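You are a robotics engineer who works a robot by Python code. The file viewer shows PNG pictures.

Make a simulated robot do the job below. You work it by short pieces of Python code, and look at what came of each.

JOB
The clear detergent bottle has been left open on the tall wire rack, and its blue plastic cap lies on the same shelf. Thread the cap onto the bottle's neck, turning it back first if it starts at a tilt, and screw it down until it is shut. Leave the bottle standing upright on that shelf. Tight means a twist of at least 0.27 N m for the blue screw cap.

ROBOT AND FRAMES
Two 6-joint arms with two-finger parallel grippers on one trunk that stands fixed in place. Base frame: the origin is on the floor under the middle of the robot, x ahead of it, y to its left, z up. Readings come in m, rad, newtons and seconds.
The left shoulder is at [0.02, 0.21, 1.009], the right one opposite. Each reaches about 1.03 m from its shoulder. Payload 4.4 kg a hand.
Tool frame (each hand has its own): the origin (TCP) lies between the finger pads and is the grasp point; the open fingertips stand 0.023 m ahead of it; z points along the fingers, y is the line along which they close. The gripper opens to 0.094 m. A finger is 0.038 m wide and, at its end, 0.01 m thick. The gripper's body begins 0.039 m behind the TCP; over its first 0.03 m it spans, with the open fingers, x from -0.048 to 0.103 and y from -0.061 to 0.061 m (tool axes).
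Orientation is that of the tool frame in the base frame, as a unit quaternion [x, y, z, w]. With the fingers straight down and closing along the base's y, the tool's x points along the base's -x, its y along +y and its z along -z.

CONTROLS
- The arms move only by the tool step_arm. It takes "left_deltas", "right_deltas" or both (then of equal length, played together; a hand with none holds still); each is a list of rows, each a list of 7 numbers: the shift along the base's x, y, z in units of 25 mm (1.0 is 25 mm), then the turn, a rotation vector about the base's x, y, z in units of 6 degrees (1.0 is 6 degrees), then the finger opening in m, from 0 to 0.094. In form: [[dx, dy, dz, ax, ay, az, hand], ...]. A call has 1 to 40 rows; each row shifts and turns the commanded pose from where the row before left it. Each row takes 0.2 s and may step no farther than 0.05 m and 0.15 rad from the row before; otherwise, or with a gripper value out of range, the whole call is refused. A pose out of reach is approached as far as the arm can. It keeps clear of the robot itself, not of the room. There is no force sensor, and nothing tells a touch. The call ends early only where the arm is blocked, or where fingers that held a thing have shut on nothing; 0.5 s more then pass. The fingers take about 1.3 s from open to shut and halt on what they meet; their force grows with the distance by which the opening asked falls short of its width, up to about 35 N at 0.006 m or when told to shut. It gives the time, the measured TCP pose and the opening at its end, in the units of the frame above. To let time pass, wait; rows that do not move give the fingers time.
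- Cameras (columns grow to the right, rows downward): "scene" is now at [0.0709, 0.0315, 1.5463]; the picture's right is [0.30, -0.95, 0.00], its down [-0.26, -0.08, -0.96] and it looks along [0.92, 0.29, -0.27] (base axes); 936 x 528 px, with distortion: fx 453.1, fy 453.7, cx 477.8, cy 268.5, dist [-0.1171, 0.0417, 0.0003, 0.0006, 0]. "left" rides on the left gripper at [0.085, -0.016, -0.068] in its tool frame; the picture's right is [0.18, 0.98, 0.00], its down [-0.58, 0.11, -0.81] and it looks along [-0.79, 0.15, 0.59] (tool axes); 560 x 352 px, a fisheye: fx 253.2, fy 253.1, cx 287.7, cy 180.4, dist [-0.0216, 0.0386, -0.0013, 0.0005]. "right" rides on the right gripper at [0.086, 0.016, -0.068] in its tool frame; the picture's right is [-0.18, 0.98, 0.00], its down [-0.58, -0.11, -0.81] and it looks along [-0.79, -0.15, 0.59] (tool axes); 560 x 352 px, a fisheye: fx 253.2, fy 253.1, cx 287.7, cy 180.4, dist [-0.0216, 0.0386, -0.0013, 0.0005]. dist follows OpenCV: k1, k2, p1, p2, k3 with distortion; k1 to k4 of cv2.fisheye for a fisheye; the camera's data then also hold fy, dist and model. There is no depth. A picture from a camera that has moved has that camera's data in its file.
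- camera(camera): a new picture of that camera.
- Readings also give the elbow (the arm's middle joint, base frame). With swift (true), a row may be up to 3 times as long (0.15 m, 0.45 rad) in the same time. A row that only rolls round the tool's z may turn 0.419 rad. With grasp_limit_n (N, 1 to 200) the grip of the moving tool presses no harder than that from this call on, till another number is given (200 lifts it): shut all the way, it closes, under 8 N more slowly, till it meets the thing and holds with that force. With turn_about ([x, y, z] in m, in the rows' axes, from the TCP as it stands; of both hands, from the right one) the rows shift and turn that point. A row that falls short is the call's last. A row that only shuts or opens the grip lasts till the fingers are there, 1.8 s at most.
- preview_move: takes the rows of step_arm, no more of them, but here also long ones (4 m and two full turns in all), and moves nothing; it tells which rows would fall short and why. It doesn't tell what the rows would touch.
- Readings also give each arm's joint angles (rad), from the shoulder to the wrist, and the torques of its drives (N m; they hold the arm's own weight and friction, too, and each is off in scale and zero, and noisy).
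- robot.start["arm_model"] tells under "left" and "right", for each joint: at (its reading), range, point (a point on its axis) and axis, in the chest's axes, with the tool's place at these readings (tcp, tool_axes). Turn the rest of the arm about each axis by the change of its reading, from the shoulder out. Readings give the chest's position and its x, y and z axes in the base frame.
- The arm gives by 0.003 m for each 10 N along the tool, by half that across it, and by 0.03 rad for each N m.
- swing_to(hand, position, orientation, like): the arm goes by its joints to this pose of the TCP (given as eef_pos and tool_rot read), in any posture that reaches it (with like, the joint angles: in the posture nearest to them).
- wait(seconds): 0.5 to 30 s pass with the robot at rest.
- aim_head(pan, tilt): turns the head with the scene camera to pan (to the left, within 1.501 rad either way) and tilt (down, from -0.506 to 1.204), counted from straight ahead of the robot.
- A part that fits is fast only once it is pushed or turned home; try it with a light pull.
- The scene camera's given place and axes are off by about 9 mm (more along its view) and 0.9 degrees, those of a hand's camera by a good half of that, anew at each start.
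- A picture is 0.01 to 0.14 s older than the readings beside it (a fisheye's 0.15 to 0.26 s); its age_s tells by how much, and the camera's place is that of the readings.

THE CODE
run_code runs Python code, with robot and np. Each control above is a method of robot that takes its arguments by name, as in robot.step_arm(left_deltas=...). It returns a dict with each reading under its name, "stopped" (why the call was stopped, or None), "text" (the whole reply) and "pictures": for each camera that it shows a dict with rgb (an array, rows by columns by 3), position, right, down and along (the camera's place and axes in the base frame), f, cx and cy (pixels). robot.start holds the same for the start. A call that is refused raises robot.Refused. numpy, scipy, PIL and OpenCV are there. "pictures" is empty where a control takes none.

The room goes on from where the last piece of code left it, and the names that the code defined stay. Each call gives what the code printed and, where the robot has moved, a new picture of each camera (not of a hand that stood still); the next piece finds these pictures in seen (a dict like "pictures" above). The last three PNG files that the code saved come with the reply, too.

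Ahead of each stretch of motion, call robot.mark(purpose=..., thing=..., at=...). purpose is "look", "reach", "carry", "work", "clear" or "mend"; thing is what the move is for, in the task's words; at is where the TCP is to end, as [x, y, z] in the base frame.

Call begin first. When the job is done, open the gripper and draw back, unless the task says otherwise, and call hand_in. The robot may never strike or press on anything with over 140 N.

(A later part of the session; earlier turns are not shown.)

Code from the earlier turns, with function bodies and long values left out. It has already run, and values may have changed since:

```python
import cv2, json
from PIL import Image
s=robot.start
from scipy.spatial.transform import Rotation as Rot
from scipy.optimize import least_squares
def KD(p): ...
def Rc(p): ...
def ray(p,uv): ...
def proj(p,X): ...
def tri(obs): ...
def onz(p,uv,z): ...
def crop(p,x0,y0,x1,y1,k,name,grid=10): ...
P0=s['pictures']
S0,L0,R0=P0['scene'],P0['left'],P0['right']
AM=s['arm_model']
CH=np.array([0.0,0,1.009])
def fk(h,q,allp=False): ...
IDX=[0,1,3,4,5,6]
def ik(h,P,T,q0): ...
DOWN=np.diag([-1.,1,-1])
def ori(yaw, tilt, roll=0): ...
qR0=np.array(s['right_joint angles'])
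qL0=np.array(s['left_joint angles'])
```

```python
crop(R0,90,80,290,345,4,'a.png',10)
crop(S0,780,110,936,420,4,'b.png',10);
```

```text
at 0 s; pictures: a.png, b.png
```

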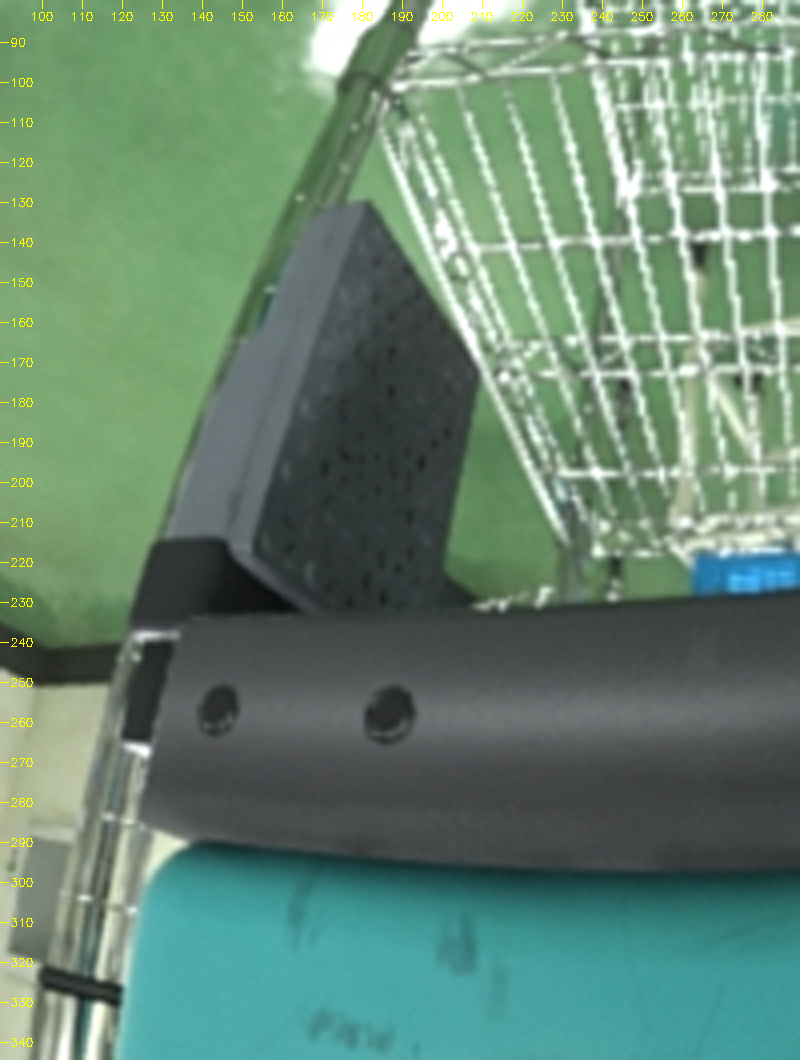

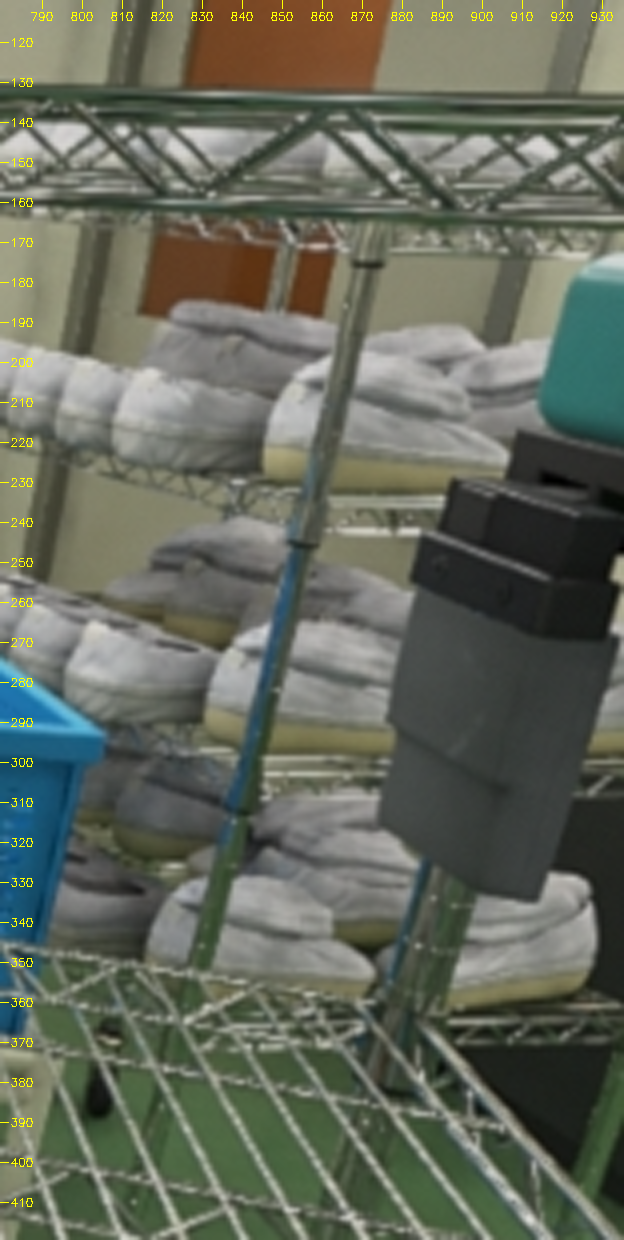

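```python
CAL={k:np.zeros(6) for k in ('scene','left','right')}
def cor(p,k,c=None):
    c=CAL[k] if c is None else c
    R=Rc(p);R2=R@Rot.from_rotvec(c[3:]).as_matrix();q=dict(p)
    q['position']=p['position']+R@c[:3];q['right'],q['down'],q['along']=R2.T;return q
def pose(r,h): return np.array(r[h+'_eef_pos']),Rot.from_quat(r[h+'_tool_rot']).as_matrix()
VIEW={'S0':(S0,'scene',s),'L0':(L0,'left',s),'R0':(R0,'right',s)}
W={'door':{'S0':(444.8,196.3),'R0':(458.5,281.5)},'btn':{'S0':(53.5,194.5),'L0':(536,263.7)},
'lever':{'S0':(82,246),'L0':(521,239.7)},'yel':{'S0':(141,219),'L0':(496.3,261.5)},
'cA':{'S0':(56.5,410),'L0':(514.5,150.5)},'cB':{'S0':(181.5,412),'L0':(464,153)},
'w1':{'S0':(202,448),'L0':(447.3,143.5)},'w2':{'S0':(235,396.5),'L0':(437.3,173.5)},
'stripe':{'S0':(82.5,225.5),'L0':(522.5,251.5)},
'cap':{'S0':(670.7,355.3),'R0':(370.3,186.3),'L0':(182.3,191.6)},
'ring':{'S0':(590.3,270.3),'R0':(456,226)},'orange':{'S0':(255.8,279.5),'R0':(544,197.5)},
'FRring':{'L0':(54,88),'R0':(181,100)},'w3':{'L0':(424.8,86),'R0':(544.5,88)}}
# tool points: (view, hand, kind, a, b, uv)
TP=[('S0','left','s',2,1,(380.6,153.6)),('S0','left','s',1,1,(408.6,153.6)),('S0','left','s',1,-1,(483,154.5)),('S0','left','s',2,-1,(515.5,155.3)),
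('L0','left','s',2,-1,(144.3,244.8)),('L0','left','s',1,-1,(214.6,255)),('L0','left','s',1,1,(383.5,262.5)),('L0','left','s',2,1,(431.8,260)),
('R0','right','s',2,-1,(144.2,257)),('R0','right','s',1,-1,(186.8,258)),('R0','right','s',1,1,(335,251.3)),('R0','right','s',2,1,(401.6,242.6)),
('L0','left','f',1,1,(389.5,122.5)),('L0','left','f',-1,1,(361,169)),('L0','left','f',1,-1,(184.5,92.5)),('L0','left','f',-1,-1,(192,151)),
('R0','right','f',1,-1,(181.5,129.7)),('R0','right','f',-1,-1,(209.5,173)),('R0','right','f',1,1,(373,98)),('R0','right','f',-1,1,(370.5,151)),
('S0','left','f',1,1,(382,268)),('S0','left','f',-1,1,(406,254)),('S0','left','f',1,-1,(530,282.5)),
('S0','right','f',1,1,(914.5,334.5)),('S0','right','o',-1,1,(874,315.5)),('L0','right','o',-1,1,(32.5,167))]
VL=[('S0',(256.5,154.3),(283,368)),('S0',(871.5,175),(839,312)),('S0',(514.5,175),(512.3,265))]
def toolpt(g,kind,a,b,w):
    if kind=='s': return np.array([g[0],b*g[1+a],g[1]])
    if kind=='f': return np.array([a*g[4],b*(w/2+g[6]),g[5]])
    return np.array([a*g[4],b*(w/2+g[6]+0.0095),g[5]])
G0=np.array([0.03,-0.05,0.02,0.04,0.0185,0.0225,0]);GS=np.array([.02,.02,.02,.02,.0007,.0007,.0007])
def bundle(verbose=True):
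    names=list(W);X0=[tri([(cor(VIEW[v][0],VIEW[v][1]),uv) for v,uv in W[n].items()])[0] for n in names]
    ks=list(CAL);x0=np.r_[np.concatenate([CAL[k] for k in ks]),G0,np.concatenate(X0)]
    lab=[]
    def f(x):
        lab.clear()
        c={k:x[6*i:6*i+6] for i,k in enumerate(ks)};g=x[18:25];X=x[25:].reshape(-1,3)
        V={v:cor(p,k,c[k]) for v,(p,k,r) in VIEW.items()};o=[]
        for n,Xi in zip(names,X):
            for v,uv in W[n].items(): o.append((proj(V[v],Xi)-uv)/0.7);lab.append((n,v))
        for v,h,kind,a,b,uv in TP:
            r=VIEW[v][2];P,T=pose(r,h);o.append((proj(V[v],P+T@toolpt(g,kind,a,b,r[h+'_width']))-uv)/(0.8 if kind=='s' else 1.3));lab.append((v,h,kind,a,b))
        for v,a,b in VL:
            n=np.cross(ray(V[v],a),ray(V[v],b));o.append([n[2]*450/1.0]);lab.append((v,'vert'))
        for k in ks:
            sc=1 if k=='scene' else .6
            o.append(c[k]/(np.array([.006,.006,.008,.011,.011,.011])*sc));lab.append(k)
        o.append((g-G0)/GS);lab.append('g')
        f.o=o;return np.concatenate(o)
    r=least_squares(f,x0,loss='soft_l1',f_scale=2,x_scale='jac');f(r.x)
    for i,k in enumerate(ks): CAL[k]=r.x[6*i:6*i+6]
    sd=np.sqrt(np.diag(np.linalg.pinv(r.jac.T@r.jac)))
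    if verbose:
        for l,o in zip(lab,f.o):
            if np.abs(o).max()>1.6: print(l,np.round(o,1))
        for i,k in enumerate(ks): print(k,CAL[k],sd[6*i:6*i+6])
        print('g',r.x[18:25])
    return {n:(X,e) for n,X,e in zip(names,r.x[25:].reshape(-1,3),sd[25:].reshape(-1,3))}
B=bundle()
for n in B: print(n,*B[n])
```

```text
('FRring', 'L0') [0.8 3.8]
('FRring', 'R0') [-0.9 -1.6]
('w3', 'L0') [-0.1 74.7]
('w3', 'R0') [-0.4 -4.6]
('L0', 'left', 'f', -1, -1) [ 0.1 -1.6]
scene [ 2.   0.3  1.7 -1.6  0.7  0.1]
right [ 1.7 -0.1 -1.2 -0.1  0.   0.7]
scene [ 0.0118  0.0015  0.0134 -0.0173  0.0076  0.0012] [0.0012 0.0013 0.0014 0.0037 0.0042 0.0017]
left [ 0.0013  0.0007  0.0034 -0.0074  0.004   0.0024] [0.0004 0.0008 0.0009 0.0041 0.0033 0.0023]
right [ 0.0061 -0.0005 -0.0057 -0.0005  0.0002  0.0048] [0.0004 0.0008 0.0009 0.0043 0.0041 0.003 ]
g [ 0.0268 -0.0483  0.0215  0.0391  0.0186  0.0225  0.0009]
door [3.3238 1.2716 1.0896] [0.1856 0.0816 0.0295]
btn [1.3972 2.504  1.3169] [0.1068 0.215  0.0214]
lever [1.4222 2.43   1.068 ] [0.1103 0.2109 0.0428]
yel [1.995  2.7962 1.0806] [0.2269 0.3426 0.0587]
cA [0.8316 1.7342 0.686 ] [0.0355 0.0905 0.0458]
cB [0.9772 1.3253 0.678 ] [0.0406 0.0646 0.0434]
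w1 [1.4319 1.9019 0.0431] [0.0967 0.1419 0.1139]
w2 [ 1.9344  2.1827 -0.0096] [0.1792 0.2169 0.1568]
stripe [1.5004 2.5266 1.1501] [0.1283 0.2393 0.0389]
cap [ 0.946  -0.1102  1.1325] [0.009  0.0022 0.0053]
ring [0.8752 0.0551 1.3109] [0.0071 0.0024 0.0032]
orange [3.1319 3.0496 0.3099] [0.2091 0.2236 0.0886]
FRring [ 0.6395 -0.527   1.039 ] [0.0069 0.009  0.0109]
w3 [0.9664 0.9955 0.6496] [0.0278 0.0333 0.0256]
at 0 s; pictures: none, as the robot has not moved
```

```python
del W['w3'],W['FRring']
B=bundle()
for n in ('cap','ring','w1','w2'): print(n,*B[n])
Sc,Lc,Rr=cor(S0,'scene'),cor(L0,'left'),cor(R0,'right')
ring=B['ring'][0];cap=B['cap'][0]
def radius(p,uv,c):
    d=ray(p,uv);n=np.cross(d,[0,0,1.]);n/=np.linalg.norm(n);t=((c-p['position'])[:2]@d[:2])/(d[:2]@d[:2])
    return round(n@(c-p['position']),4),round(p['position'][2]+t*d[2],4)
for uv in [(564.7,308),(609.7,312),(562,345),(605.8,348),(577.2,263),(604,264),(575.7,269),(604.8,271),(566.5,285),(611.5,287)]: print(uv,radius(Sc,uv,ring))
print('cap',radius(Sc,(655.7,354),cap),radius(Sc,(685.6,357),cap))
for z in (1.11,1.12,1.13):
    print(z,'bottle front foot',onz(Sc,(585,366),z),'cap foot',onz(Sc,(671,368.7),z),'FL',onz(Sc,(286,350),z),'front',onz(Sc,(700,462),z),'FR',onz(Lc,(49,100),z),onz(Rr,(185,103),z),'BR',onz(Sc,(872,360),z),onz(Rr,(236,218),z),onz(Lc,(92,193),z))
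```

```text
scene [ 1.8  0.3  1.8 -1.6  1.1  0.1]
right [ 1.7 -0.2 -1.  -0.4 -0.1  1. ]
scene [ 0.0108  0.0015  0.0146 -0.0171  0.0117  0.001 ] [0.0012 0.0013 0.0014 0.0036 0.0042 0.0017]
left [ 0.0015  0.0009  0.0038 -0.0025  0.0019  0.0043] [0.0004 0.0007 0.0009 0.0038 0.0033 0.0023]
right [ 0.0062 -0.0006 -0.0049 -0.0026 -0.0004  0.0065] [0.0004 0.0008 0.0009 0.0042 0.0041 0.003 ]
g [ 0.0267 -0.048   0.0214  0.0389  0.0185  0.0225  0.0006]
cap [ 0.9427 -0.1117  1.1343] [0.0089 0.0021 0.0053]
ring [0.8743 0.0532 1.3119] [0.0071 0.0024 0.0032]
w1 [1.3414 1.759  0.1518] [0.0822 0.1205 0.0971]
w2 [1.7695 1.9726 0.135 ] [0.1453 0.1755 0.1276]
(564.7, 308) (np.float64(0.0407), np.float64(1.2381))
(609.7, 312) (np.float64(-0.0399), np.float64(1.2382))
(562, 345) (np.float64(0.0412), np.float64(1.1635))
(605.8, 348) (np.float64(-0.0393), np.float64(1.1667))
(577.2, 263) (np.float64(0.0238), np.float64(1.3244))
(604, 264) (np.float64(-0.0226), np.float64(1.326))
(575.7, 269) (np.float64(0.0257), np.float64(1.3132))
(604.8, 271) (np.float64(-0.025), np.float64(1.3135))
(566.5, 285) (np.float64(0.0401), np.float64(1.2824))
(611.5, 287) (np.float64(-0.0389), np.float64(1.2854))
cap (np.float64(0.0277), np.float64(1.1319)) (np.float64(-0.0279), np.float64(1.137))
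1.11 bottle front foot [0.901  0.0494 1.11  ] cap foot [ 0.9343 -0.1151  1.11  ] FL [0.7823 0.6561 1.11  ] front [ 0.6604 -0.1286  1.11  ] FR [ 0.6137 -0.4786  1.11  ] [ 0.6123 -0.4764  1.11  ] BR [ 1.0807 -0.538   1.11  ] [ 1.0842 -0.5396  1.11  ] [ 1.0815 -0.5481  1.11  ]
1.12 bottle front foot [0.8821 0.0489 1.12  ] cap foot [ 0.9146 -0.1119  1.12  ] FL [0.7662 0.6415 1.12  ] front [ 0.6471 -0.125   1.12  ] FR [ 0.6058 -0.4655  1.12  ] [ 0.6063 -0.47    1.12  ] BR [ 1.0576 -0.5249  1.12  ] [ 1.0661 -0.5317  1.12  ] [ 1.063  -0.5333  1.12  ]
1.13 bottle front foot [0.8632 0.0483 1.13  ] cap foot [ 0.895  -0.1086  1.13  ] FL [0.75   0.6269 1.13  ] front [ 0.6338 -0.1214  1.13  ] FR [ 0.5978 -0.4523  1.13  ] [ 0.6003 -0.4637  1.13  ] BR [ 1.0346 -0.5119  1.13  ] [ 1.048  -0.5237  1.13  ] [ 1.0444 -0.5186  1.13  ]
at 0 s; pictures: none, as the robot has not moved
```

```python
del W['ring']
from scipy.spatial.transform import Slerp
from scipy.interpolate import CubicSpline, PchipInterpolator
def box(x,y,z,n=4):
    return np.array(np.meshgrid(np.linspace(*x,n),np.linspace(*y,n),np.linspace(*z,n))).reshape(3,-1).T
def handpts(h):
    sy=-1 if h=='left' else 1
    return np.vstack([box((-.019,.019),(-.061,.061),(-.04,.023)),box((-.028,.028),(-.061,.061),(-.06,-.039)),box((-.048,.048),(-.061,.061),(-.11,-.058)),box((.06,.122),(sy*.016-.028,sy*.016+.028),(-.115,-.055))])
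SHZ=1.12
def rackclear(X,r=0):
    X=np.atleast_2d(X);u=((X[:,0]-0.606)-0.144*(X[:,1]+0.468))/1.01
    out=[]
    for z0,z1 in((1.505,1.56),(SHZ-.04,SHZ)):
        dz=np.maximum(np.maximum(z0-X[:,2],X[:,2]-z1),0);out.append((np.hypot(np.maximum(-u,0),dz)-r).min())
    out.append((np.hypot(X[:,0]-.60,X[:,1]+.48)-.02-r).min())
    return np.array(out)
def check(h,Ps,Ts,q0,every=3):
    q=np.array(q0);hp=handpts(h);qs=[]
    for i,(P,T) in enumerate(zip(Ps,Ts)):
        q,e=ik(h,P,T,q);_,_,pts=fk(h,q,True);qs.append(q)
        c=np.minimum(rackclear(P+hp@T.T),rackclear(np.linspace(pts[3],pts[5],10),.06))
        if i%every==0 or i==len(Ps)-1 or e>1e-3: print(i,P.round(3),q.round(2),'e',round(e,4),'clr',c.round(3),'elb',pts[3].round(2))
    return qs
def ease(n):
    t=np.arange(1,n+1)/n;return t*t*(3-2*t)*0.6+0.4*t
def path(keys,n,ts=None):
    # keys: rows x,y,z,yaw,tilt,roll
    keys=np.array(keys,float);ts=np.linspace(0,1,len(keys)) if ts is None else ts
    K=PchipInterpolator(ts,keys)(ease(n));return K[:,:3],[ori(*k[3:]) for k in K]
PL,TL=path([[.3486,.1143,1.4831,0,0,0],[.55,.08,1.33,0,50,0],[.79,.052,1.275,0,82,0]],18)
ql=check('left',PL,TL,qL0)
PR,TR=path([[.4671,-.2496,1.4302,0,0,0],[.58,-.2,1.28,0,25,-110],[.87,-.115,1.22,3,50,-180]],18)
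qr=check('right',PR,TR,qR0)
print('left in/out')
for yaw in (-30,-50,-70):
    P,T=path([[.79,.052,1.275,0,82,0],[.91,.052,1.25,0,82,0]],4);q=check('left',P,T,ql[-1],9)[-1]
    P,T=path([[.91,.052,1.27,0,82,0],[.7,.04,1.27,yaw*.3,82,0],[.50,0.0,1.22,yaw,82,0]],12);check('left',P,T,q,2)
print('right')
P,T=path([[.87,-.115,1.22,3,50,-180],[.94,-.11,1.15,3,50,-180],[.7,-.14,1.25,10,50,-180],[.5,0,1.33,30,50,-180],[.5,0,1.3,20,0,-180]],16);check('right',P,T,qr[-1],2);
```

```text
0 [0.359 0.112 1.472] [-0.91  0.1   0.    1.34 -0.28  1.93  0.83] e 0.0 clr [0.275 0.445 0.546] elb [0.07 0.3  1.47]
3 [0.411 0.102 1.42 ] [-0.87  0.06  0.    1.59 -0.47  1.54  0.84] e 0.0 clr [0.24  0.373 0.526] elb [0.06 0.32 1.46]
6 [0.489 0.089 1.36 ] [-0.77  0.07  0.    1.85 -0.8   1.05  1.  ] e 0.0 clr [0.197 0.282 0.495] elb [0.07 0.32 1.46]
9 [0.582 0.076 1.318] [-0.6   0.18  0.    1.98 -1.37  0.69  1.43] e 0.0 clr [0.161 0.19  0.475] elb [0.12 0.3  1.46]
12 [0.677 0.064 1.29 ] [-0.42  0.35  0.    1.9  -2.05  0.59  1.96] e 0.0 clr [0.152 0.119 0.463] elb [0.2  0.28 1.44]
15 [0.757 0.055 1.277] [-0.33  0.51  0.    1.71 -2.39  0.6   2.21] e 0.0 clr [0.157 0.048 0.456] elb [0.27 0.26 1.4 ]
17 [0.79  0.052 1.275] [-0.31  0.58  0.    1.61 -2.47  0.59  2.26] e 0.0 clr [0.156 0.042 0.452] elb [0.3  0.25 1.38]
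0 [ 0.469 -0.248  1.42 ] [-0.5   0.15  0.    1.3  -0.33  1.83  0.31] e 0.0 clr [0.107 0.307 0.174] elb [ 0.12 -0.32  1.46]
3 [ 0.488 -0.237  1.369] [-0.48  0.11  0.    1.5  -0.38  1.56 -0.25] e 0.0 clr [0.09  0.251 0.183] elb [ 0.1  -0.33  1.46]
6 [ 0.535 -0.217  1.311] [-0.45  0.14  0.    1.66 -0.47  1.23 -0.92] e 0.0 clr [0.102 0.191 0.143] elb [ 0.11 -0.32  1.45]
9 [ 0.607 -0.19   1.268] [-0.42  0.24  0.    1.72 -0.63  0.92 -1.49] e 0.0 clr [0.087 0.122 0.143] elb [ 0.16 -0.31  1.45]
12 [ 0.714 -0.158  1.238] [-0.37  0.43  0.    1.59 -0.81  0.7  -1.92] e 0.0 clr [0.077 0.072 0.225] elb [ 0.24 -0.27  1.42]
15 [ 0.822 -0.128  1.223] [-0.34  0.66  0.    1.31 -0.87  0.6  -2.28] e 0.0 clr [0.098 0.068 0.232] elb [ 0.32 -0.23  1.37]
17 [ 0.87  -0.115  1.22 ] [-0.33  0.78  0.    1.11 -0.84  0.6  -2.47] e 0.0 clr [0.111 0.071 0.24 ] elb [ 0.36 -0.21  1.33]
left in/out
0 [0.813 0.052 1.27 ] [-0.3   0.63  0.    1.54 -2.47  0.57  2.24] e 0.0 clr [0.155 0.037 0.453] elb [0.32 0.25 1.37]
3 [0.91  0.052 1.25 ] [-0.26  0.85  0.    1.17 -2.36  0.43  2.09] e 0.0 clr [0.166 0.017 0.469] elb [0.39 0.21 1.3 ]
0 [0.891 0.052 1.27 ] [-0.27  0.8   0.    1.23 -2.35  0.44  2.09] e 0.0 clr [0.148 0.037 0.465] elb [0.37 0.22 1.32]
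2 [0.827 0.05  1.27 ] [-0.28  0.66  0.    1.48 -2.51  0.5   2.26] e 0.0 clr [0.152 0.037 0.459] elb [0.33 0.25 1.36]
4 [0.744 0.044 1.27 ] [-0.3   0.5   0.    1.74 -2.67  0.55  2.42] e 0.0 clr [0.176 0.037 0.456] elb [0.27 0.27 1.4 ]
6 [0.656 0.035 1.267] [-0.32  0.35  0.    1.97 -2.83  0.57  2.56] e 0.0 clr [0.195 0.098 0.435] elb [0.21 0.3  1.43]
7 [0.614 0.028 1.259] [-0.35  0.29  0.    2.08 -2.86  0.58  2.59] e 0.0056 clr [0.218 0.121 0.422] elb [0.18 0.3  1.44]
8 [0.576 0.02  1.248] [-0.38  0.25  0.    2.17 -2.86  0.59  2.59] e 0.0143 clr [0.243 0.125 0.414] elb [0.16 0.31 1.45]
9 [0.544 0.012 1.236] [-0.41  0.21  0.    2.25 -2.86  0.61  2.6 ] e 0.0225 clr [0.268 0.133 0.41 ] elb [0.15 0.31 1.45]
10 [0.518 0.005 1.227] [-0.44  0.19  0.    2.31 -2.86  0.62  2.6 ] e 0.0293 clr [0.285 0.143 0.408] elb [0.14 0.31 1.45]
11 [0.5  0.   1.22] [-0.46  0.17  0.    2.35 -2.86  0.62  2.6 ] e 0.034 clr [0.297 0.152 0.408] elb [0.13 0.31 1.45]
0 [0.813 0.052 1.27 ] [-0.3   0.63  0.    1.54 -2.47  0.57  2.24] e 0.0 clr [0.155 0.037 0.453] elb [0.32 0.25 1.37]
3 [0.91  0.052 1.25 ] [-0.26  0.85  0.    1.17 -2.36  0.43  2.09] e 0.0 clr [0.166 0.017 0.469] elb [0.39 0.21 1.3 ]
0 [0.891 0.052 1.27 ] [-0.27  0.8   0.    1.23 -2.35  0.44  2.09] e 0.0 clr [0.148 0.037 0.466] elb [0.37 0.22 1.32]
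2 [0.827 0.05  1.27 ] [-0.27  0.65  0.    1.48 -2.55  0.47  2.29] e 0.0 clr [0.152 0.037 0.464] elb [0.33 0.25 1.36]
4 [0.744 0.044 1.27 ] [-0.27  0.49  0.    1.72 -2.82  0.46  2.53] e 0.0 clr [0.176 0.037 0.461] elb [0.27 0.28 1.4 ]
5 [0.7  0.04 1.27] [-0.29  0.41  0.    1.83 -2.86  0.46  2.56] e 0.0074 clr [0.181 0.061 0.447] elb [0.24 0.29 1.42]
6 [0.656 0.035 1.267] [-0.32  0.34  0.    1.94 -2.86  0.45  2.56] e 0.0198 clr [0.192 0.096 0.433] elb [0.2  0.3  1.43]
7 [0.614 0.028 1.259] [-0.35  0.28  0.    2.04 -2.86  0.42  2.55] e 0.035 clr [0.211 0.119 0.422] elb [0.18 0.31 1.44]
8 [0.576 0.02  1.248] [-0.38  0.23  0.    2.12 -2.86  0.39  2.53] e 0.0511 clr [0.234 0.119 0.416] elb [0.15 0.31 1.45]
9 [0.544 0.012 1.236] [-0.41  0.19  0.    2.18 -2.86  0.35  2.51] e 0.0662 clr [0.255 0.124 0.415] elb [0.14 0.32 1.45]
10 [0.518 0.005 1.227] [-0.44  0.16  0.    2.23 -2.86  0.32  2.49] e 0.0787 clr [0.273 0.132 0.418] elb [0.12 0.32 1.45]
11 [0.5  0.   1.22] [-0.46  0.14  0.    2.26 -2.86  0.29  2.48] e 0.0874 clr [0.285 0.14  0.421] elb [0.11 0.32 1.45]
0 [0.813 0.052 1.27 ] [-0.3   0.63  0.    1.54 -2.47  0.57  2.24] e 0.0 clr [0.155 0.037 0.453] elb [0.32 0.25 1.37]
3 [0.91  0.052 1.25 ] [-0.26  0.85  0.    1.17 -2.36  0.43  2.09] e 0.0 clr [0.166 0.017 0.469] elb [0.39 0.21 1.3 ]
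0 [0.891 0.052 1.27 ] [-0.27  0.8   0.    1.23 -2.36  0.43  2.1 ] e 0.0 clr [0.148 0.037 0.467] elb [0.37 0.22 1.32]
2 [0.827 0.05  1.27 ] [-0.26  0.65  0.    1.47 -2.6   0.44  2.33] e 0.0 clr [0.153 0.037 0.469] elb [0.32 0.25 1.36]
4 [0.744 0.044 1.27 ] [-0.27  0.49  0.    1.7  -2.86  0.4   2.55] e 0.0087 clr [0.172 0.037 0.462] elb [0.27 0.28 1.4 ]
5 [0.7  0.04 1.27] [-0.29  0.41  0.    1.81 -2.86  0.37  2.54] e 0.0238 clr [0.18  0.059 0.445] elb [0.23 0.29 1.42]
6 [0.656 0.035 1.267] [-0.32  0.33  0.    1.91 -2.86  0.32  2.52] e 0.0417 clr [0.189 0.091 0.432] elb [0.2  0.3  1.43]
7 [0.614 0.028 1.259] [-0.35  0.27  0.    1.98 -2.86  0.25  2.49] e 0.0633 clr [0.206 0.117 0.424] elb [0.17 0.31 1.44]
8 [0.576 0.02  1.248] [-0.38  0.22  0.    2.04 -2.86  0.15  2.44] e 0.0858 clr [0.225 0.115 0.422] elb [0.15 0.31 1.45]
9 [0.544 0.012 1.236] [-0.4   0.18  0.    2.08 -2.86  0.04  2.38] e 0.1065 clr [0.244 0.118 0.427] elb [0.13 0.32 1.45]
10 [0.518 0.005 1.227] [-0.36  0.21  0.    2.3  -1.11 -0.71  0.46] e 0.0 clr [0.259 0.126 0.433] elb [0.15 0.32 1.45]
11 [0.5  0.   1.22] [-0.34  0.21  0.    2.33 -1.24 -0.78  0.52] e 0.0 clr [0.27  0.134 0.44 ] elb [0.15 0.32 1.45]
right
0 [ 0.893 -0.113  1.202] [-0.31  0.85  0.    1.01 -0.8   0.61 -2.53] e 0.0 clr [0.129 0.053 0.243] elb [ 0.38 -0.19  1.31]
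2 [ 0.932 -0.111  1.164] [-0.29  1.    0.    0.8  -0.72  0.64 -2.63] e 0.0 clr [0.167 0.015 0.25 ] elb [ 0.42 -0.17  1.26]
4 [ 0.938 -0.11   1.151] [-0.28  1.02  0.    0.79 -0.73  0.63 -2.63] e 0.0 clr [0.181 0.001 0.251] elb [ 0.42 -0.17  1.25]
6 [ 0.792 -0.133  1.212] [-0.31  0.57  0.    1.53 -1.04  0.43 -2.27] e 0.0 clr [0.115 0.063 0.223] elb [ 0.29 -0.26  1.39]
8 [ 0.618 -0.105  1.283] [-0.47  0.21  0.    1.9  -0.96  0.44 -2.34] e 0.0 clr [0.062 0.134 0.272] elb [ 0.14 -0.3   1.45]
10 [ 0.501 -0.001  1.33 ] [-0.77  0.1   0.    1.98 -0.79  0.54 -2.45] e 0.0 clr [0.124 0.221 0.376] elb [ 0.08 -0.31  1.46]
12 [0.5   0.    1.326] [-0.79  0.18  0.    1.8  -0.53  0.86 -2.65] e 0.0 clr [0.111 0.223 0.378] elb [ 0.11 -0.28  1.46]
14 [0.5  0.   1.31] [-0.77  0.34  0.    1.53 -0.32  1.37 -2.72] e 0.0 clr [0.088 0.209 0.378] elb [ 0.16 -0.23  1.46]
15 [0.5 0.  1.3] [-0.75  0.41  0.    1.44 -0.25  1.54 -2.7 ] e 0.0 clr [0.1   0.201 0.376] elb [ 0.18 -0.21  1.45]
at 0 s; pictures: none, as the robot has not moved
```

```python
CMD={'left':(np.array([.3486,.1148,1.4828]),DOWN.copy()),'right':(np.array([.4675,-.2498,1.4302]),DOWN.copy())}
def rows(h,Ps,Ts,w):
    P,T=CMD[h];ws=np.broadcast_to(w,(len(Ps),));o=[]
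    for p,t,wi in zip(Ps,Ts,ws):
        o.append([*((p-P)/.025),*(np.degrees(Rot.from_matrix(t@T.T).as_rotvec())/6),float(wi)]);P,T=p,t
    return [[float(a) for a in r] for r in o]
def mk(left=None,right=None):
    a={}
    if left: a['left_deltas']=rows('left',*left)
    if right: a['right_deltas']=rows('right',*right)
    return a
def lim(a):
    for k,v in a.items():
        v=np.array(v);print(k,len(v),'max step',(np.linalg.norm(v[:,:3],axis=1).max()*.025).round(4),'rot',np.radians(np.linalg.norm(v[:,3:6],axis=1).max()*6).round(3))
LOG=[]
def go(left=None,right=None,**kw):
    r=robot.step_arm(**mk(left,right),**kw);LOG.append(r)
    for h,a in(('left',left),('right',right)):
        if a: CMD[h]=(np.array(a[0][-1]),a[1][-1])
    print(r['text'])
    for h in CMD:
        P,T=pose(r,h);print(h,'meas-cmd mm',((P-CMD[h][0])*1e3).round(1),'deg',np.degrees(Rot.from_matrix(T@CMD[h][1].T).as_rotvec()).round(2))
    return r
N=28
PL,TL=path([[.3486,.1148,1.4828,0,0,0],[.55,.08,1.335,0,50,0],[.79,.052,1.28,0,82,0]],N)
PR,TR=path([[.4675,-.2498,1.4302,0,0,0],[.58,-.2,1.28,0,25,-95],[.87,-.115,1.22,3,50,-180]],N)
a=mk((PL,TL,.094),(PR,TR,.094));lim(a)
check('right',PR,TR,qR0);
print(robot.preview_move(**a)['text'])
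```

```text
left_deltas 28 max step 0.0222 rot 0.073
right_deltas 28 max step 0.0263 rot 0.152
0 [ 0.468 -0.249  1.424] [-0.5   0.16  0.    1.28 -0.33  1.85  0.37] e 0.0 clr [0.109 0.312 0.171] elb [ 0.12 -0.32  1.46]
3 [ 0.476 -0.243  1.396] [-0.49  0.12  0.    1.4  -0.35  1.71  0.13] e 0.0 clr [0.099 0.281 0.183] elb [ 0.11 -0.32  1.46]
6 [ 0.494 -0.234  1.36 ] [-0.48  0.11  0.    1.53 -0.39  1.51 -0.19] e 0.0 clr [0.09  0.241 0.183] elb [ 0.1  -0.33  1.46]
9 [ 0.524 -0.222  1.321] [-0.46  0.13  0.    1.64 -0.45  1.3  -0.56] e 0.0 clr [0.094 0.201 0.177] elb [ 0.11 -0.33  1.45]
12 [ 0.565 -0.206  1.289] [-0.44  0.17  0.    1.7  -0.53  1.08 -0.93] e 0.0 clr [0.095 0.162 0.14 ] elb [ 0.13 -0.32  1.45]
15 [ 0.615 -0.188  1.264] [-0.41  0.25  0.    1.72 -0.64  0.9  -1.29] e 0.0 clr [0.086 0.115 0.143] elb [ 0.16 -0.3   1.45]
18 [ 0.683 -0.167  1.244] [-0.38  0.37  0.    1.65 -0.76  0.75 -1.62] e 0.0 clr [0.077 0.072 0.184] elb [ 0.21 -0.28  1.43]
21 [ 0.757 -0.146  1.23 ] [-0.35  0.52  0.    1.5  -0.85  0.65 -1.93] e 0.0 clr [0.084 0.064 0.227] elb [ 0.27 -0.26  1.4 ]
24 [ 0.824 -0.128  1.223] [-0.33  0.66  0.    1.3  -0.87  0.6  -2.23] e 0.0 clr [0.099 0.066 0.233] elb [ 0.32 -0.23  1.37]
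27 [ 0.87  -0.115  1.22 ] [-0.33  0.78  0.    1.11 -0.84  0.6  -2.47] e 0.0 clr [0.111 0.071 0.24 ] elb [ 0.36 -0.21  1.33]
every row is in reach
at 0 s; pictures: scene
```

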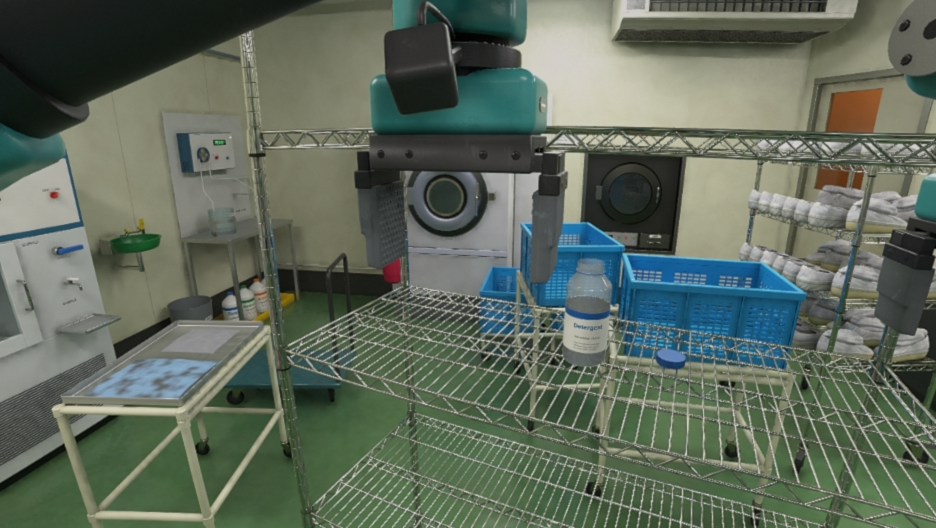

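```python
robot.mark(purpose='look',thing='detergent bottle and blue cap',at=[.3486,.1143,1.4831])
r1=robot.aim_head(pan=0.0,tilt=0.45);print(r1['text'])
S1=r1['pictures'].get('scene') or robot.camera(camera='scene')['pictures']['scene']
print({a:b for a,b in S1.items() if a!='rgb'})
crop(S1,420,160,580,300,7,'a.png');
```

```text
time: 1.2
left_eef_pos: [0.3486, 0.1143, 1.4831]
left_tool_rot: [0.0, 1.0, 0.0, -0.001]
left_width: 0.0936
left_joint angles: [-0.911, 0.11, 0.0, 1.293, -0.234, 2.007, 0.84]
left_joint torques: [-3.71, -6.61, 0.16, -9.2, -1.11, -0.01, 0.07]
left_elbow: [0.0771, 0.2969, 1.4633]
right_eef_pos: [0.4671, -0.2496, 1.4302]
right_tool_rot: [0.0, 1.0, 0.0, 0.001]
right_width: 0.0939
right_joint angles: [-0.497, 0.166, 0.0, 1.246, -0.323, 1.887, 0.421]
right_joint torques: [-6.94, -16.53, 0.02, -11.34, -1.43, -0.15, -0.06]
right_elbow: [0.1207, -0.3142, 1.4503]
chest position: [0.0004, 0.0, 1.0087]
chest axes: [[1.0, 0.0, 0.0], [0.0, 1.0, 0.0], [0.0, 0.0, 1.0]]
head pan, tilt: [-0.002, 0.452]
{'position': array([ 0.0734, -0.0002,  1.5273]), 'right': array([-0.0012, -1.    ,  0.    ]), 'down': array([-0.4364,  0.0005, -0.8997]), 'along': array([ 0.8997, -0.0011, -0.4364]), 'f': 453.1, 'cx': 477.8, 'cy': 268.5, 'fy': 453.7, 'dist': array([-0.1171,  0.0417,  0.0003,  0.0006,  0.    ]), 'model': 'radial', 'age_s': 0.049}
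at 1 s; pictures: scene, a.png
```

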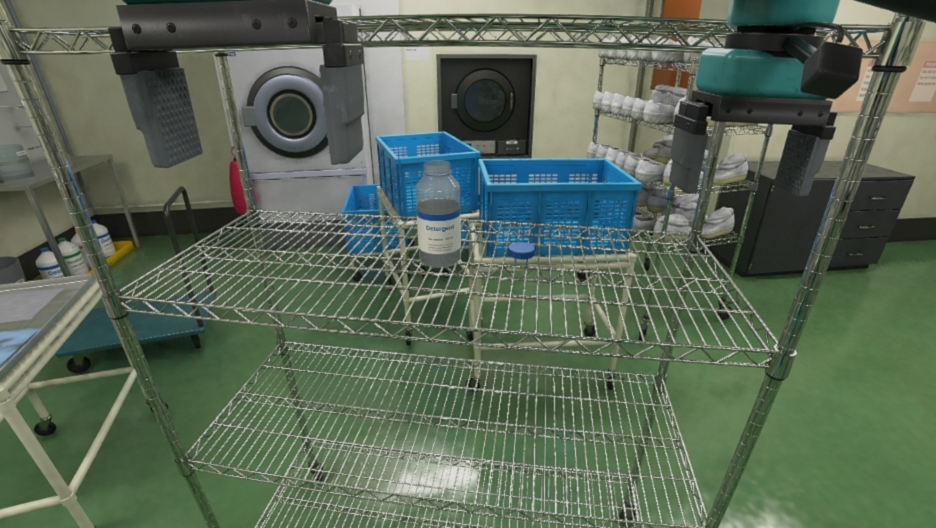

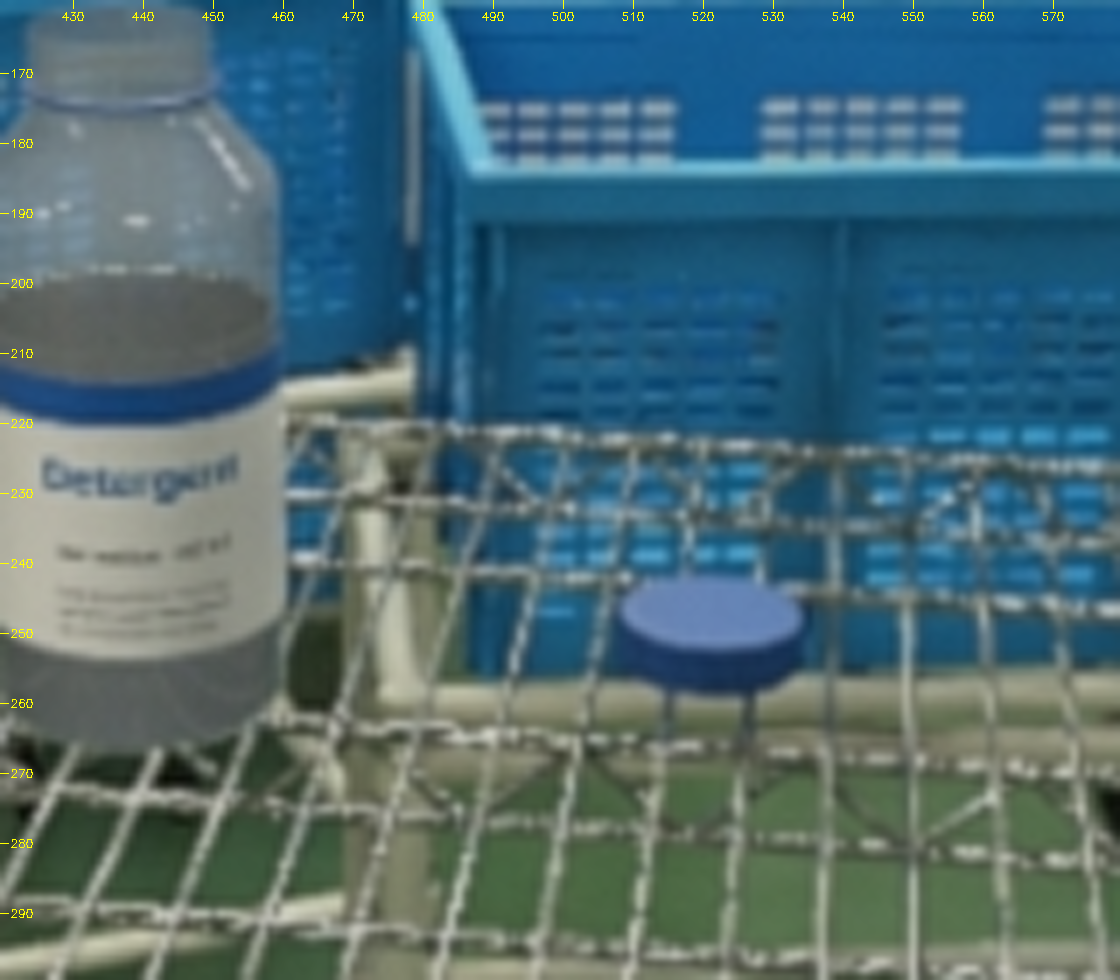

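```python
crop(S1,660,20,920,210,5,'a.png',10)
crop(S1,100,0,380,180,5,'b.png',10)
crop(S1,680,140,930,400,4,'c.png',10);
```

```text
at 1 s; pictures: a.png, b.png, c.png
```

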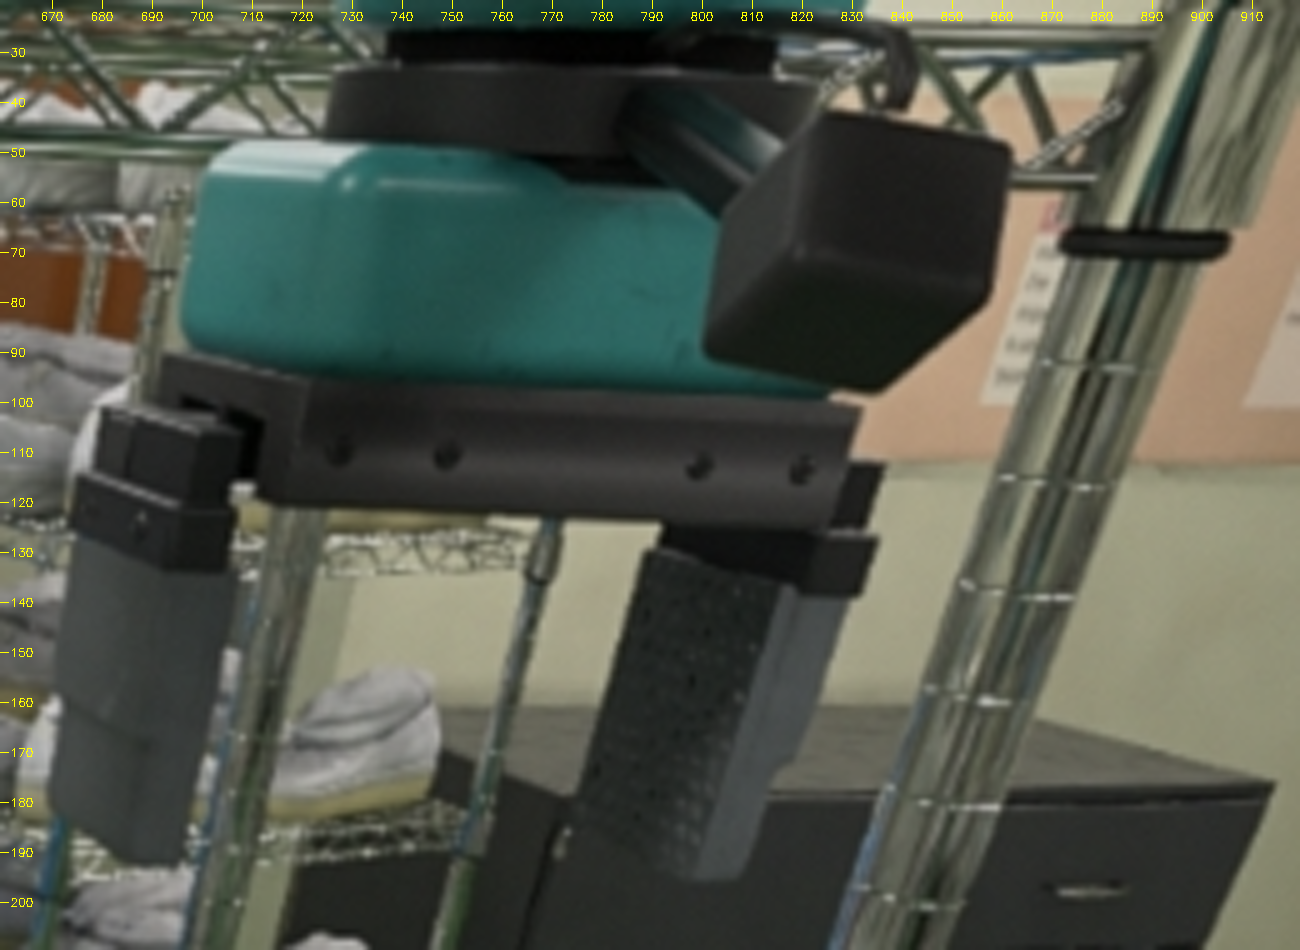

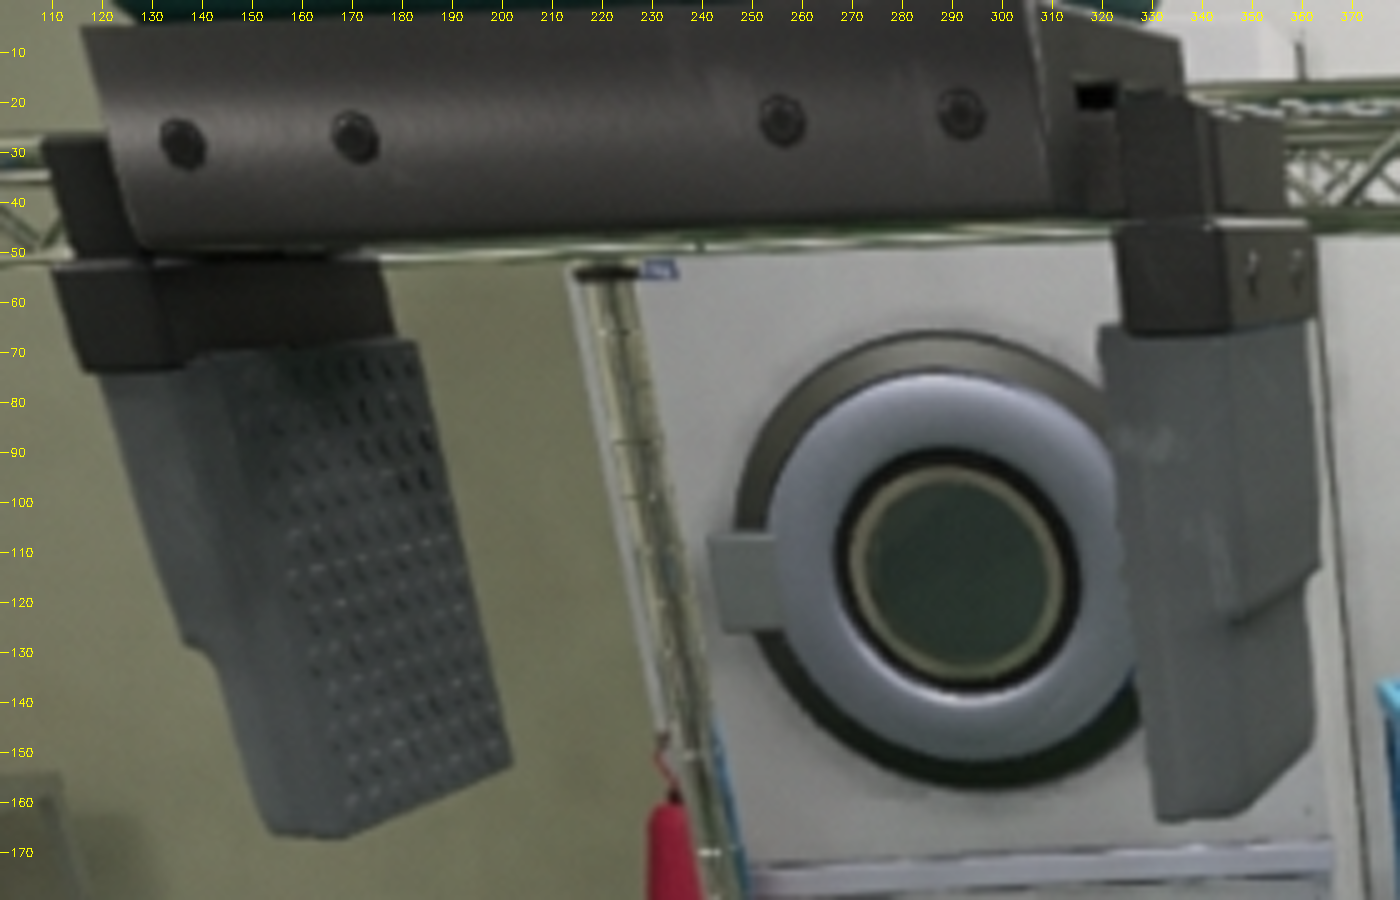

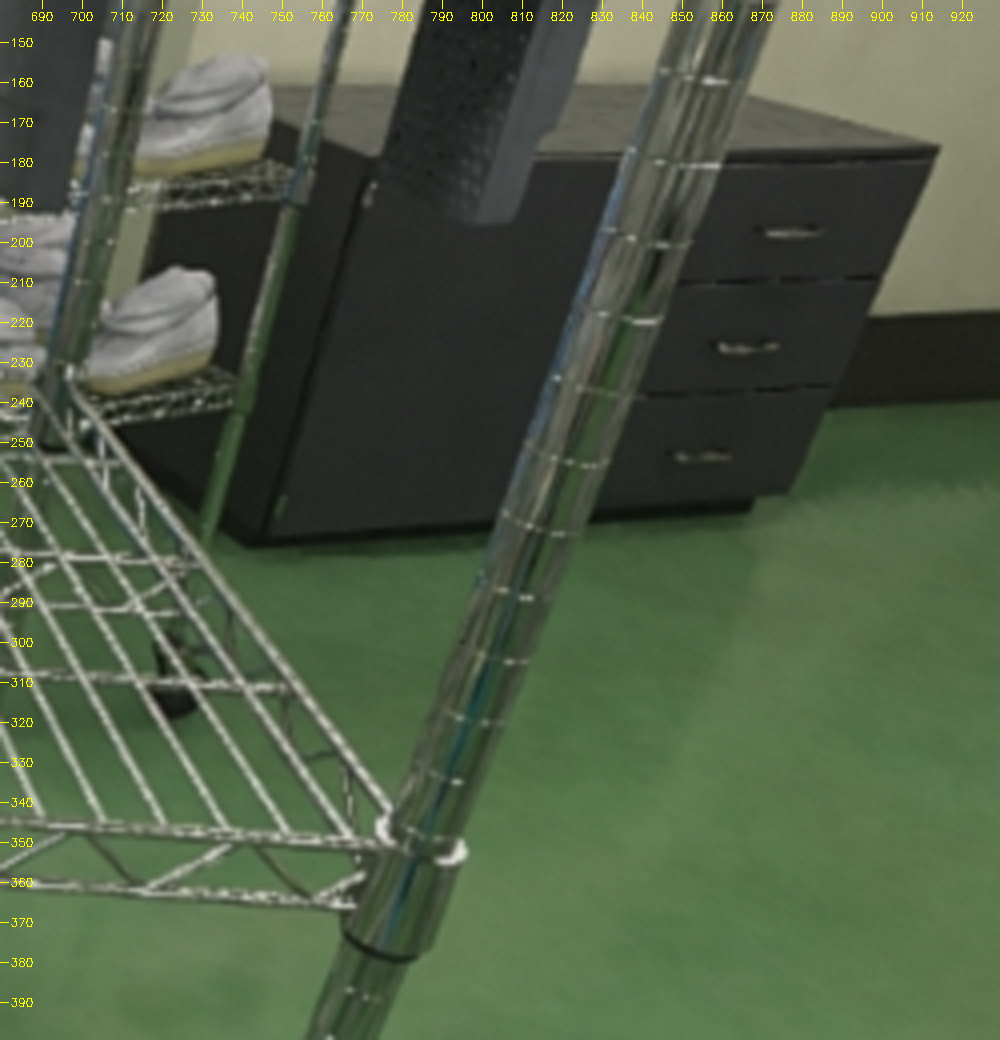

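```python
VIEW['S1']=(S1,'scene',r1)
TP+=[('S1','left','s',2,1,(136.2,28.3)),('S1','left','s',1,1,(170.7,27)),('S1','left','s',1,-1,(256,23.6)),('S1','left','s',2,-1,(292,22.2)),
('S1','right','s',2,1,(727.6,109.8)),('S1','right','s',1,1,(749,110.6)),('S1','right','s',1,-1,(799.6,112.7)),('S1','right','s',2,-1,(820,113.4)),
('S1','left','f',1,1,(168.5,167.5)),('S1','left','f',-1,1,(202.5,153)),('S1','left','f',1,-1,(331,164.5)),('S1','right','f',1,-1,(797,195.7)),('S1','right','f',1,1,(695,192.6))]
W['door']['S1']=(291,114);W['cap']['S1']=(521.4,247)
W['cab']={'S1':(914.5,176),'L0':(19.8,225.3)};W['cab2']={'S1':(876.5,263),'L0':(40,186)};W['h3']={'S1':(855,253.7),'L0':(45.8,191)}
W['upFR']={'S1':(888.8,68),'R0':(110.5,325.5)};W['upBL']={'S1':(221.5,54.3),'R0':(550.5,289.7)};W['logo']={'S1':(231.3,53.6),'R0':(491.6,307.3)}
VL+=[('S1',(888.8,68),(776.5,375))]
B=bundle()
for n in ('cap','w1','w2','upFR','upBL','cab2'): print(n,*B[n])
Sc=cor(S1,'scene');Lc,Rr=cor(L0,'left'),cor(R0,'right')
for z in (1.11,1.12,1.13):
    print(z,'bottle front foot',onz(Sc,(440,267),z),onz(Lc,(234.5,182.3),z),'cap foot',onz(Sc,(521.4,259),z),'FR',onz(Sc,(775,351),z),onz(Lc,(49,100),z),onz(Rr,(185,103),z))
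```

```text
scene [ 1.9  0.3  1.7 -1.6  0.8  0. ]
right [ 1.7 -0.1 -1.2 -0.3 -0.1  0.9]
scene [ 0.0114  0.0016  0.0136 -0.0172  0.0092  0.0004] [0.0006 0.0009 0.0005 0.0021 0.0014 0.001 ]
left [ 0.0014  0.001   0.0033 -0.0031  0.0028  0.0037] [0.0002 0.0007 0.0006 0.0028 0.0019 0.0021]
right [ 0.0063 -0.0004 -0.0055 -0.0018 -0.001   0.0063] [0.0004 0.0007 0.0006 0.003  0.0037 0.0025]
g [ 0.0266 -0.0483  0.0215  0.0392  0.0185  0.0226  0.0008]
cap [ 0.9438 -0.1114  1.1341] [0.0078 0.0015 0.004 ]
w1 [1.37   1.8082 0.1142] [0.0791 0.1115 0.0904]
w2 [1.8213 2.0429 0.0867] [0.1411 0.166  0.1211]
upFR [ 0.6066 -0.4838  1.5108] [0.0102 0.0098 0.001 ]
upBL [1.2053 0.5759 1.5127] [0.0164 0.0095 0.0026]
cab2 [ 3.4287 -3.6077 -0.1206] [0.2873 0.313  0.142 ]
1.11 bottle front foot [0.9012 0.0552 1.11  ] [0.8955 0.0565 1.11  ] cap foot [ 0.9381 -0.1126  1.11  ] FR [ 0.6138 -0.474   1.11  ] [ 0.6146 -0.4789  1.11  ] [ 0.6118 -0.4766  1.11  ]
1.12 bottle front foot [0.8813 0.0536 1.12  ] [0.8811 0.0574 1.12  ] cap foot [ 0.9173 -0.1102  1.12  ] FR [ 0.6009 -0.4627  1.12  ] [ 0.6067 -0.4658  1.12  ] [ 0.6058 -0.4703  1.12  ]
1.13 bottle front foot [0.8613 0.0519 1.13  ] [0.8668 0.0584 1.13  ] cap foot [ 0.8965 -0.1077  1.13  ] FR [ 0.588  -0.4515  1.13  ] [ 0.5987 -0.4527  1.13  ] [ 0.5998 -0.4639  1.13  ]
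at 1 s; pictures: none, as the robot has not moved
```

```python
N=30
PL,TL=path([[.3486,.1148,1.4828,0,0,0],[.55,.08,1.335,0,50,0],[.80,.056,1.27,0,82,0]],N)
PR,TR=path([[.4675,-.2498,1.4302,0,0,0],[.58,-.2,1.28,0,25,-95],[.885,-.113,1.21,0,50,-180]],N)
lim(mk((PL,TL,.094),(PR,TR,.094)))
robot.mark(purpose='reach',thing='detergent bottle (left hand) and blue cap (right hand)',at=[.80,.056,1.27])
r2=go((PL,TL,.094),(PR,TR,.094))
```

```text
left_deltas 30 max step 0.0214 rot 0.068
right_deltas 30 max step 0.026 rot 0.142
time: 7.6
left_eef_pos: [0.8, 0.0557, 1.2696]
left_tool_rot: [0.0, 0.754, 0.0, 0.657]
left_width: 0.0936
left_joint angles: [-0.295, 0.602, 0.0, 1.588, -2.492, 0.579, 2.269]
left_joint torques: [-10.25, -30.38, 0.02, -10.96, 0.02, 0.66, 0.06]
left_elbow: [0.3071, 0.2541, 1.381]
right_eef_pos: [0.885, -0.1124, 1.2096]
right_tool_rot: [0.907, 0.0, 0.42, -0.001]
right_width: 0.0939
right_joint angles: [-0.325, 0.834, 0.0, 1.04, -0.867, 0.637, -2.428]
right_joint torques: [-15.89, -46.83, 0.0, -13.79, -1.81, -1.0, -0.06]
right_elbow: [0.3721, -0.1932, 1.316]
left joints allow a turn about the tool's z of: [4.189, -0.698]
right joints allow a turn about the tool's z of: [5.411, -0.524]
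chest position: [0.0004, 0.0, 1.0087]
chest axes: [[1.0, 0.0, 0.0], [0.0, 1.0, 0.0], [0.0, 0.0, 1.0]]
head pan, tilt: [-0.002, 0.452]
left meas-cmd mm [ 0.  -0.3 -0.4] deg [ 0.   -0.13  0.  ]
right meas-cmd mm [ 0.   0.6 -0.4] deg [0.1  0.31 0.05]
at 8 s; pictures: scene, right, left
```

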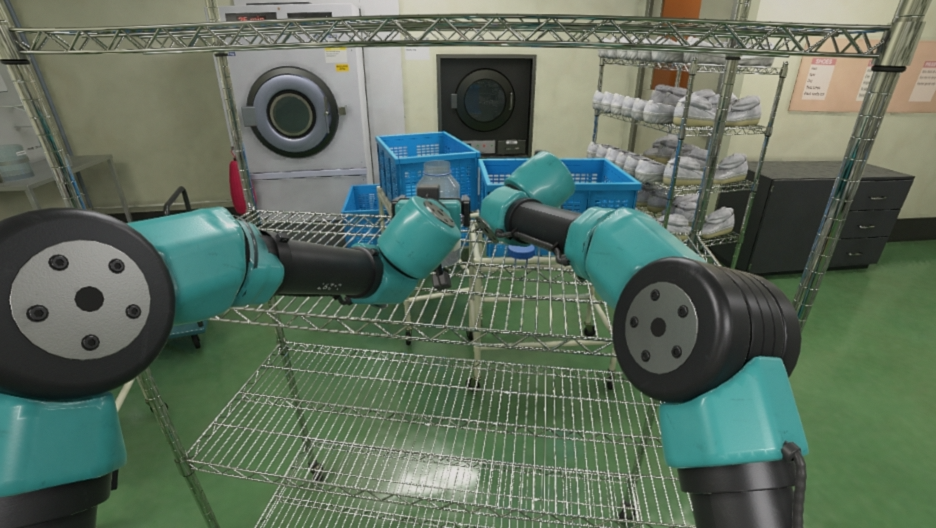

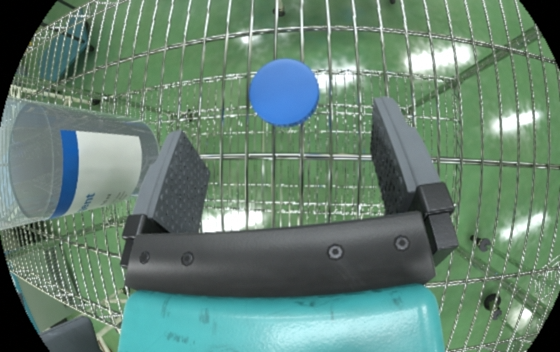

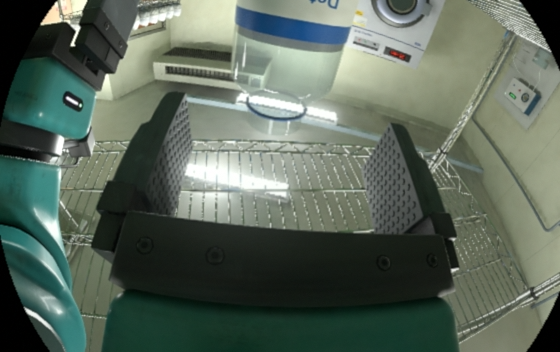

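```python
S2,L2,R2=seen['scene'],seen['left'],seen['right']
crop(R2,235,45,335,140,10,'a.png')
crop(L2,215,0,375,145,8,'b.png')
crop(R2,0,80,180,240,7,'c.png');
```

```text
at 8 s; pictures: a.png, b.png, c.png
```

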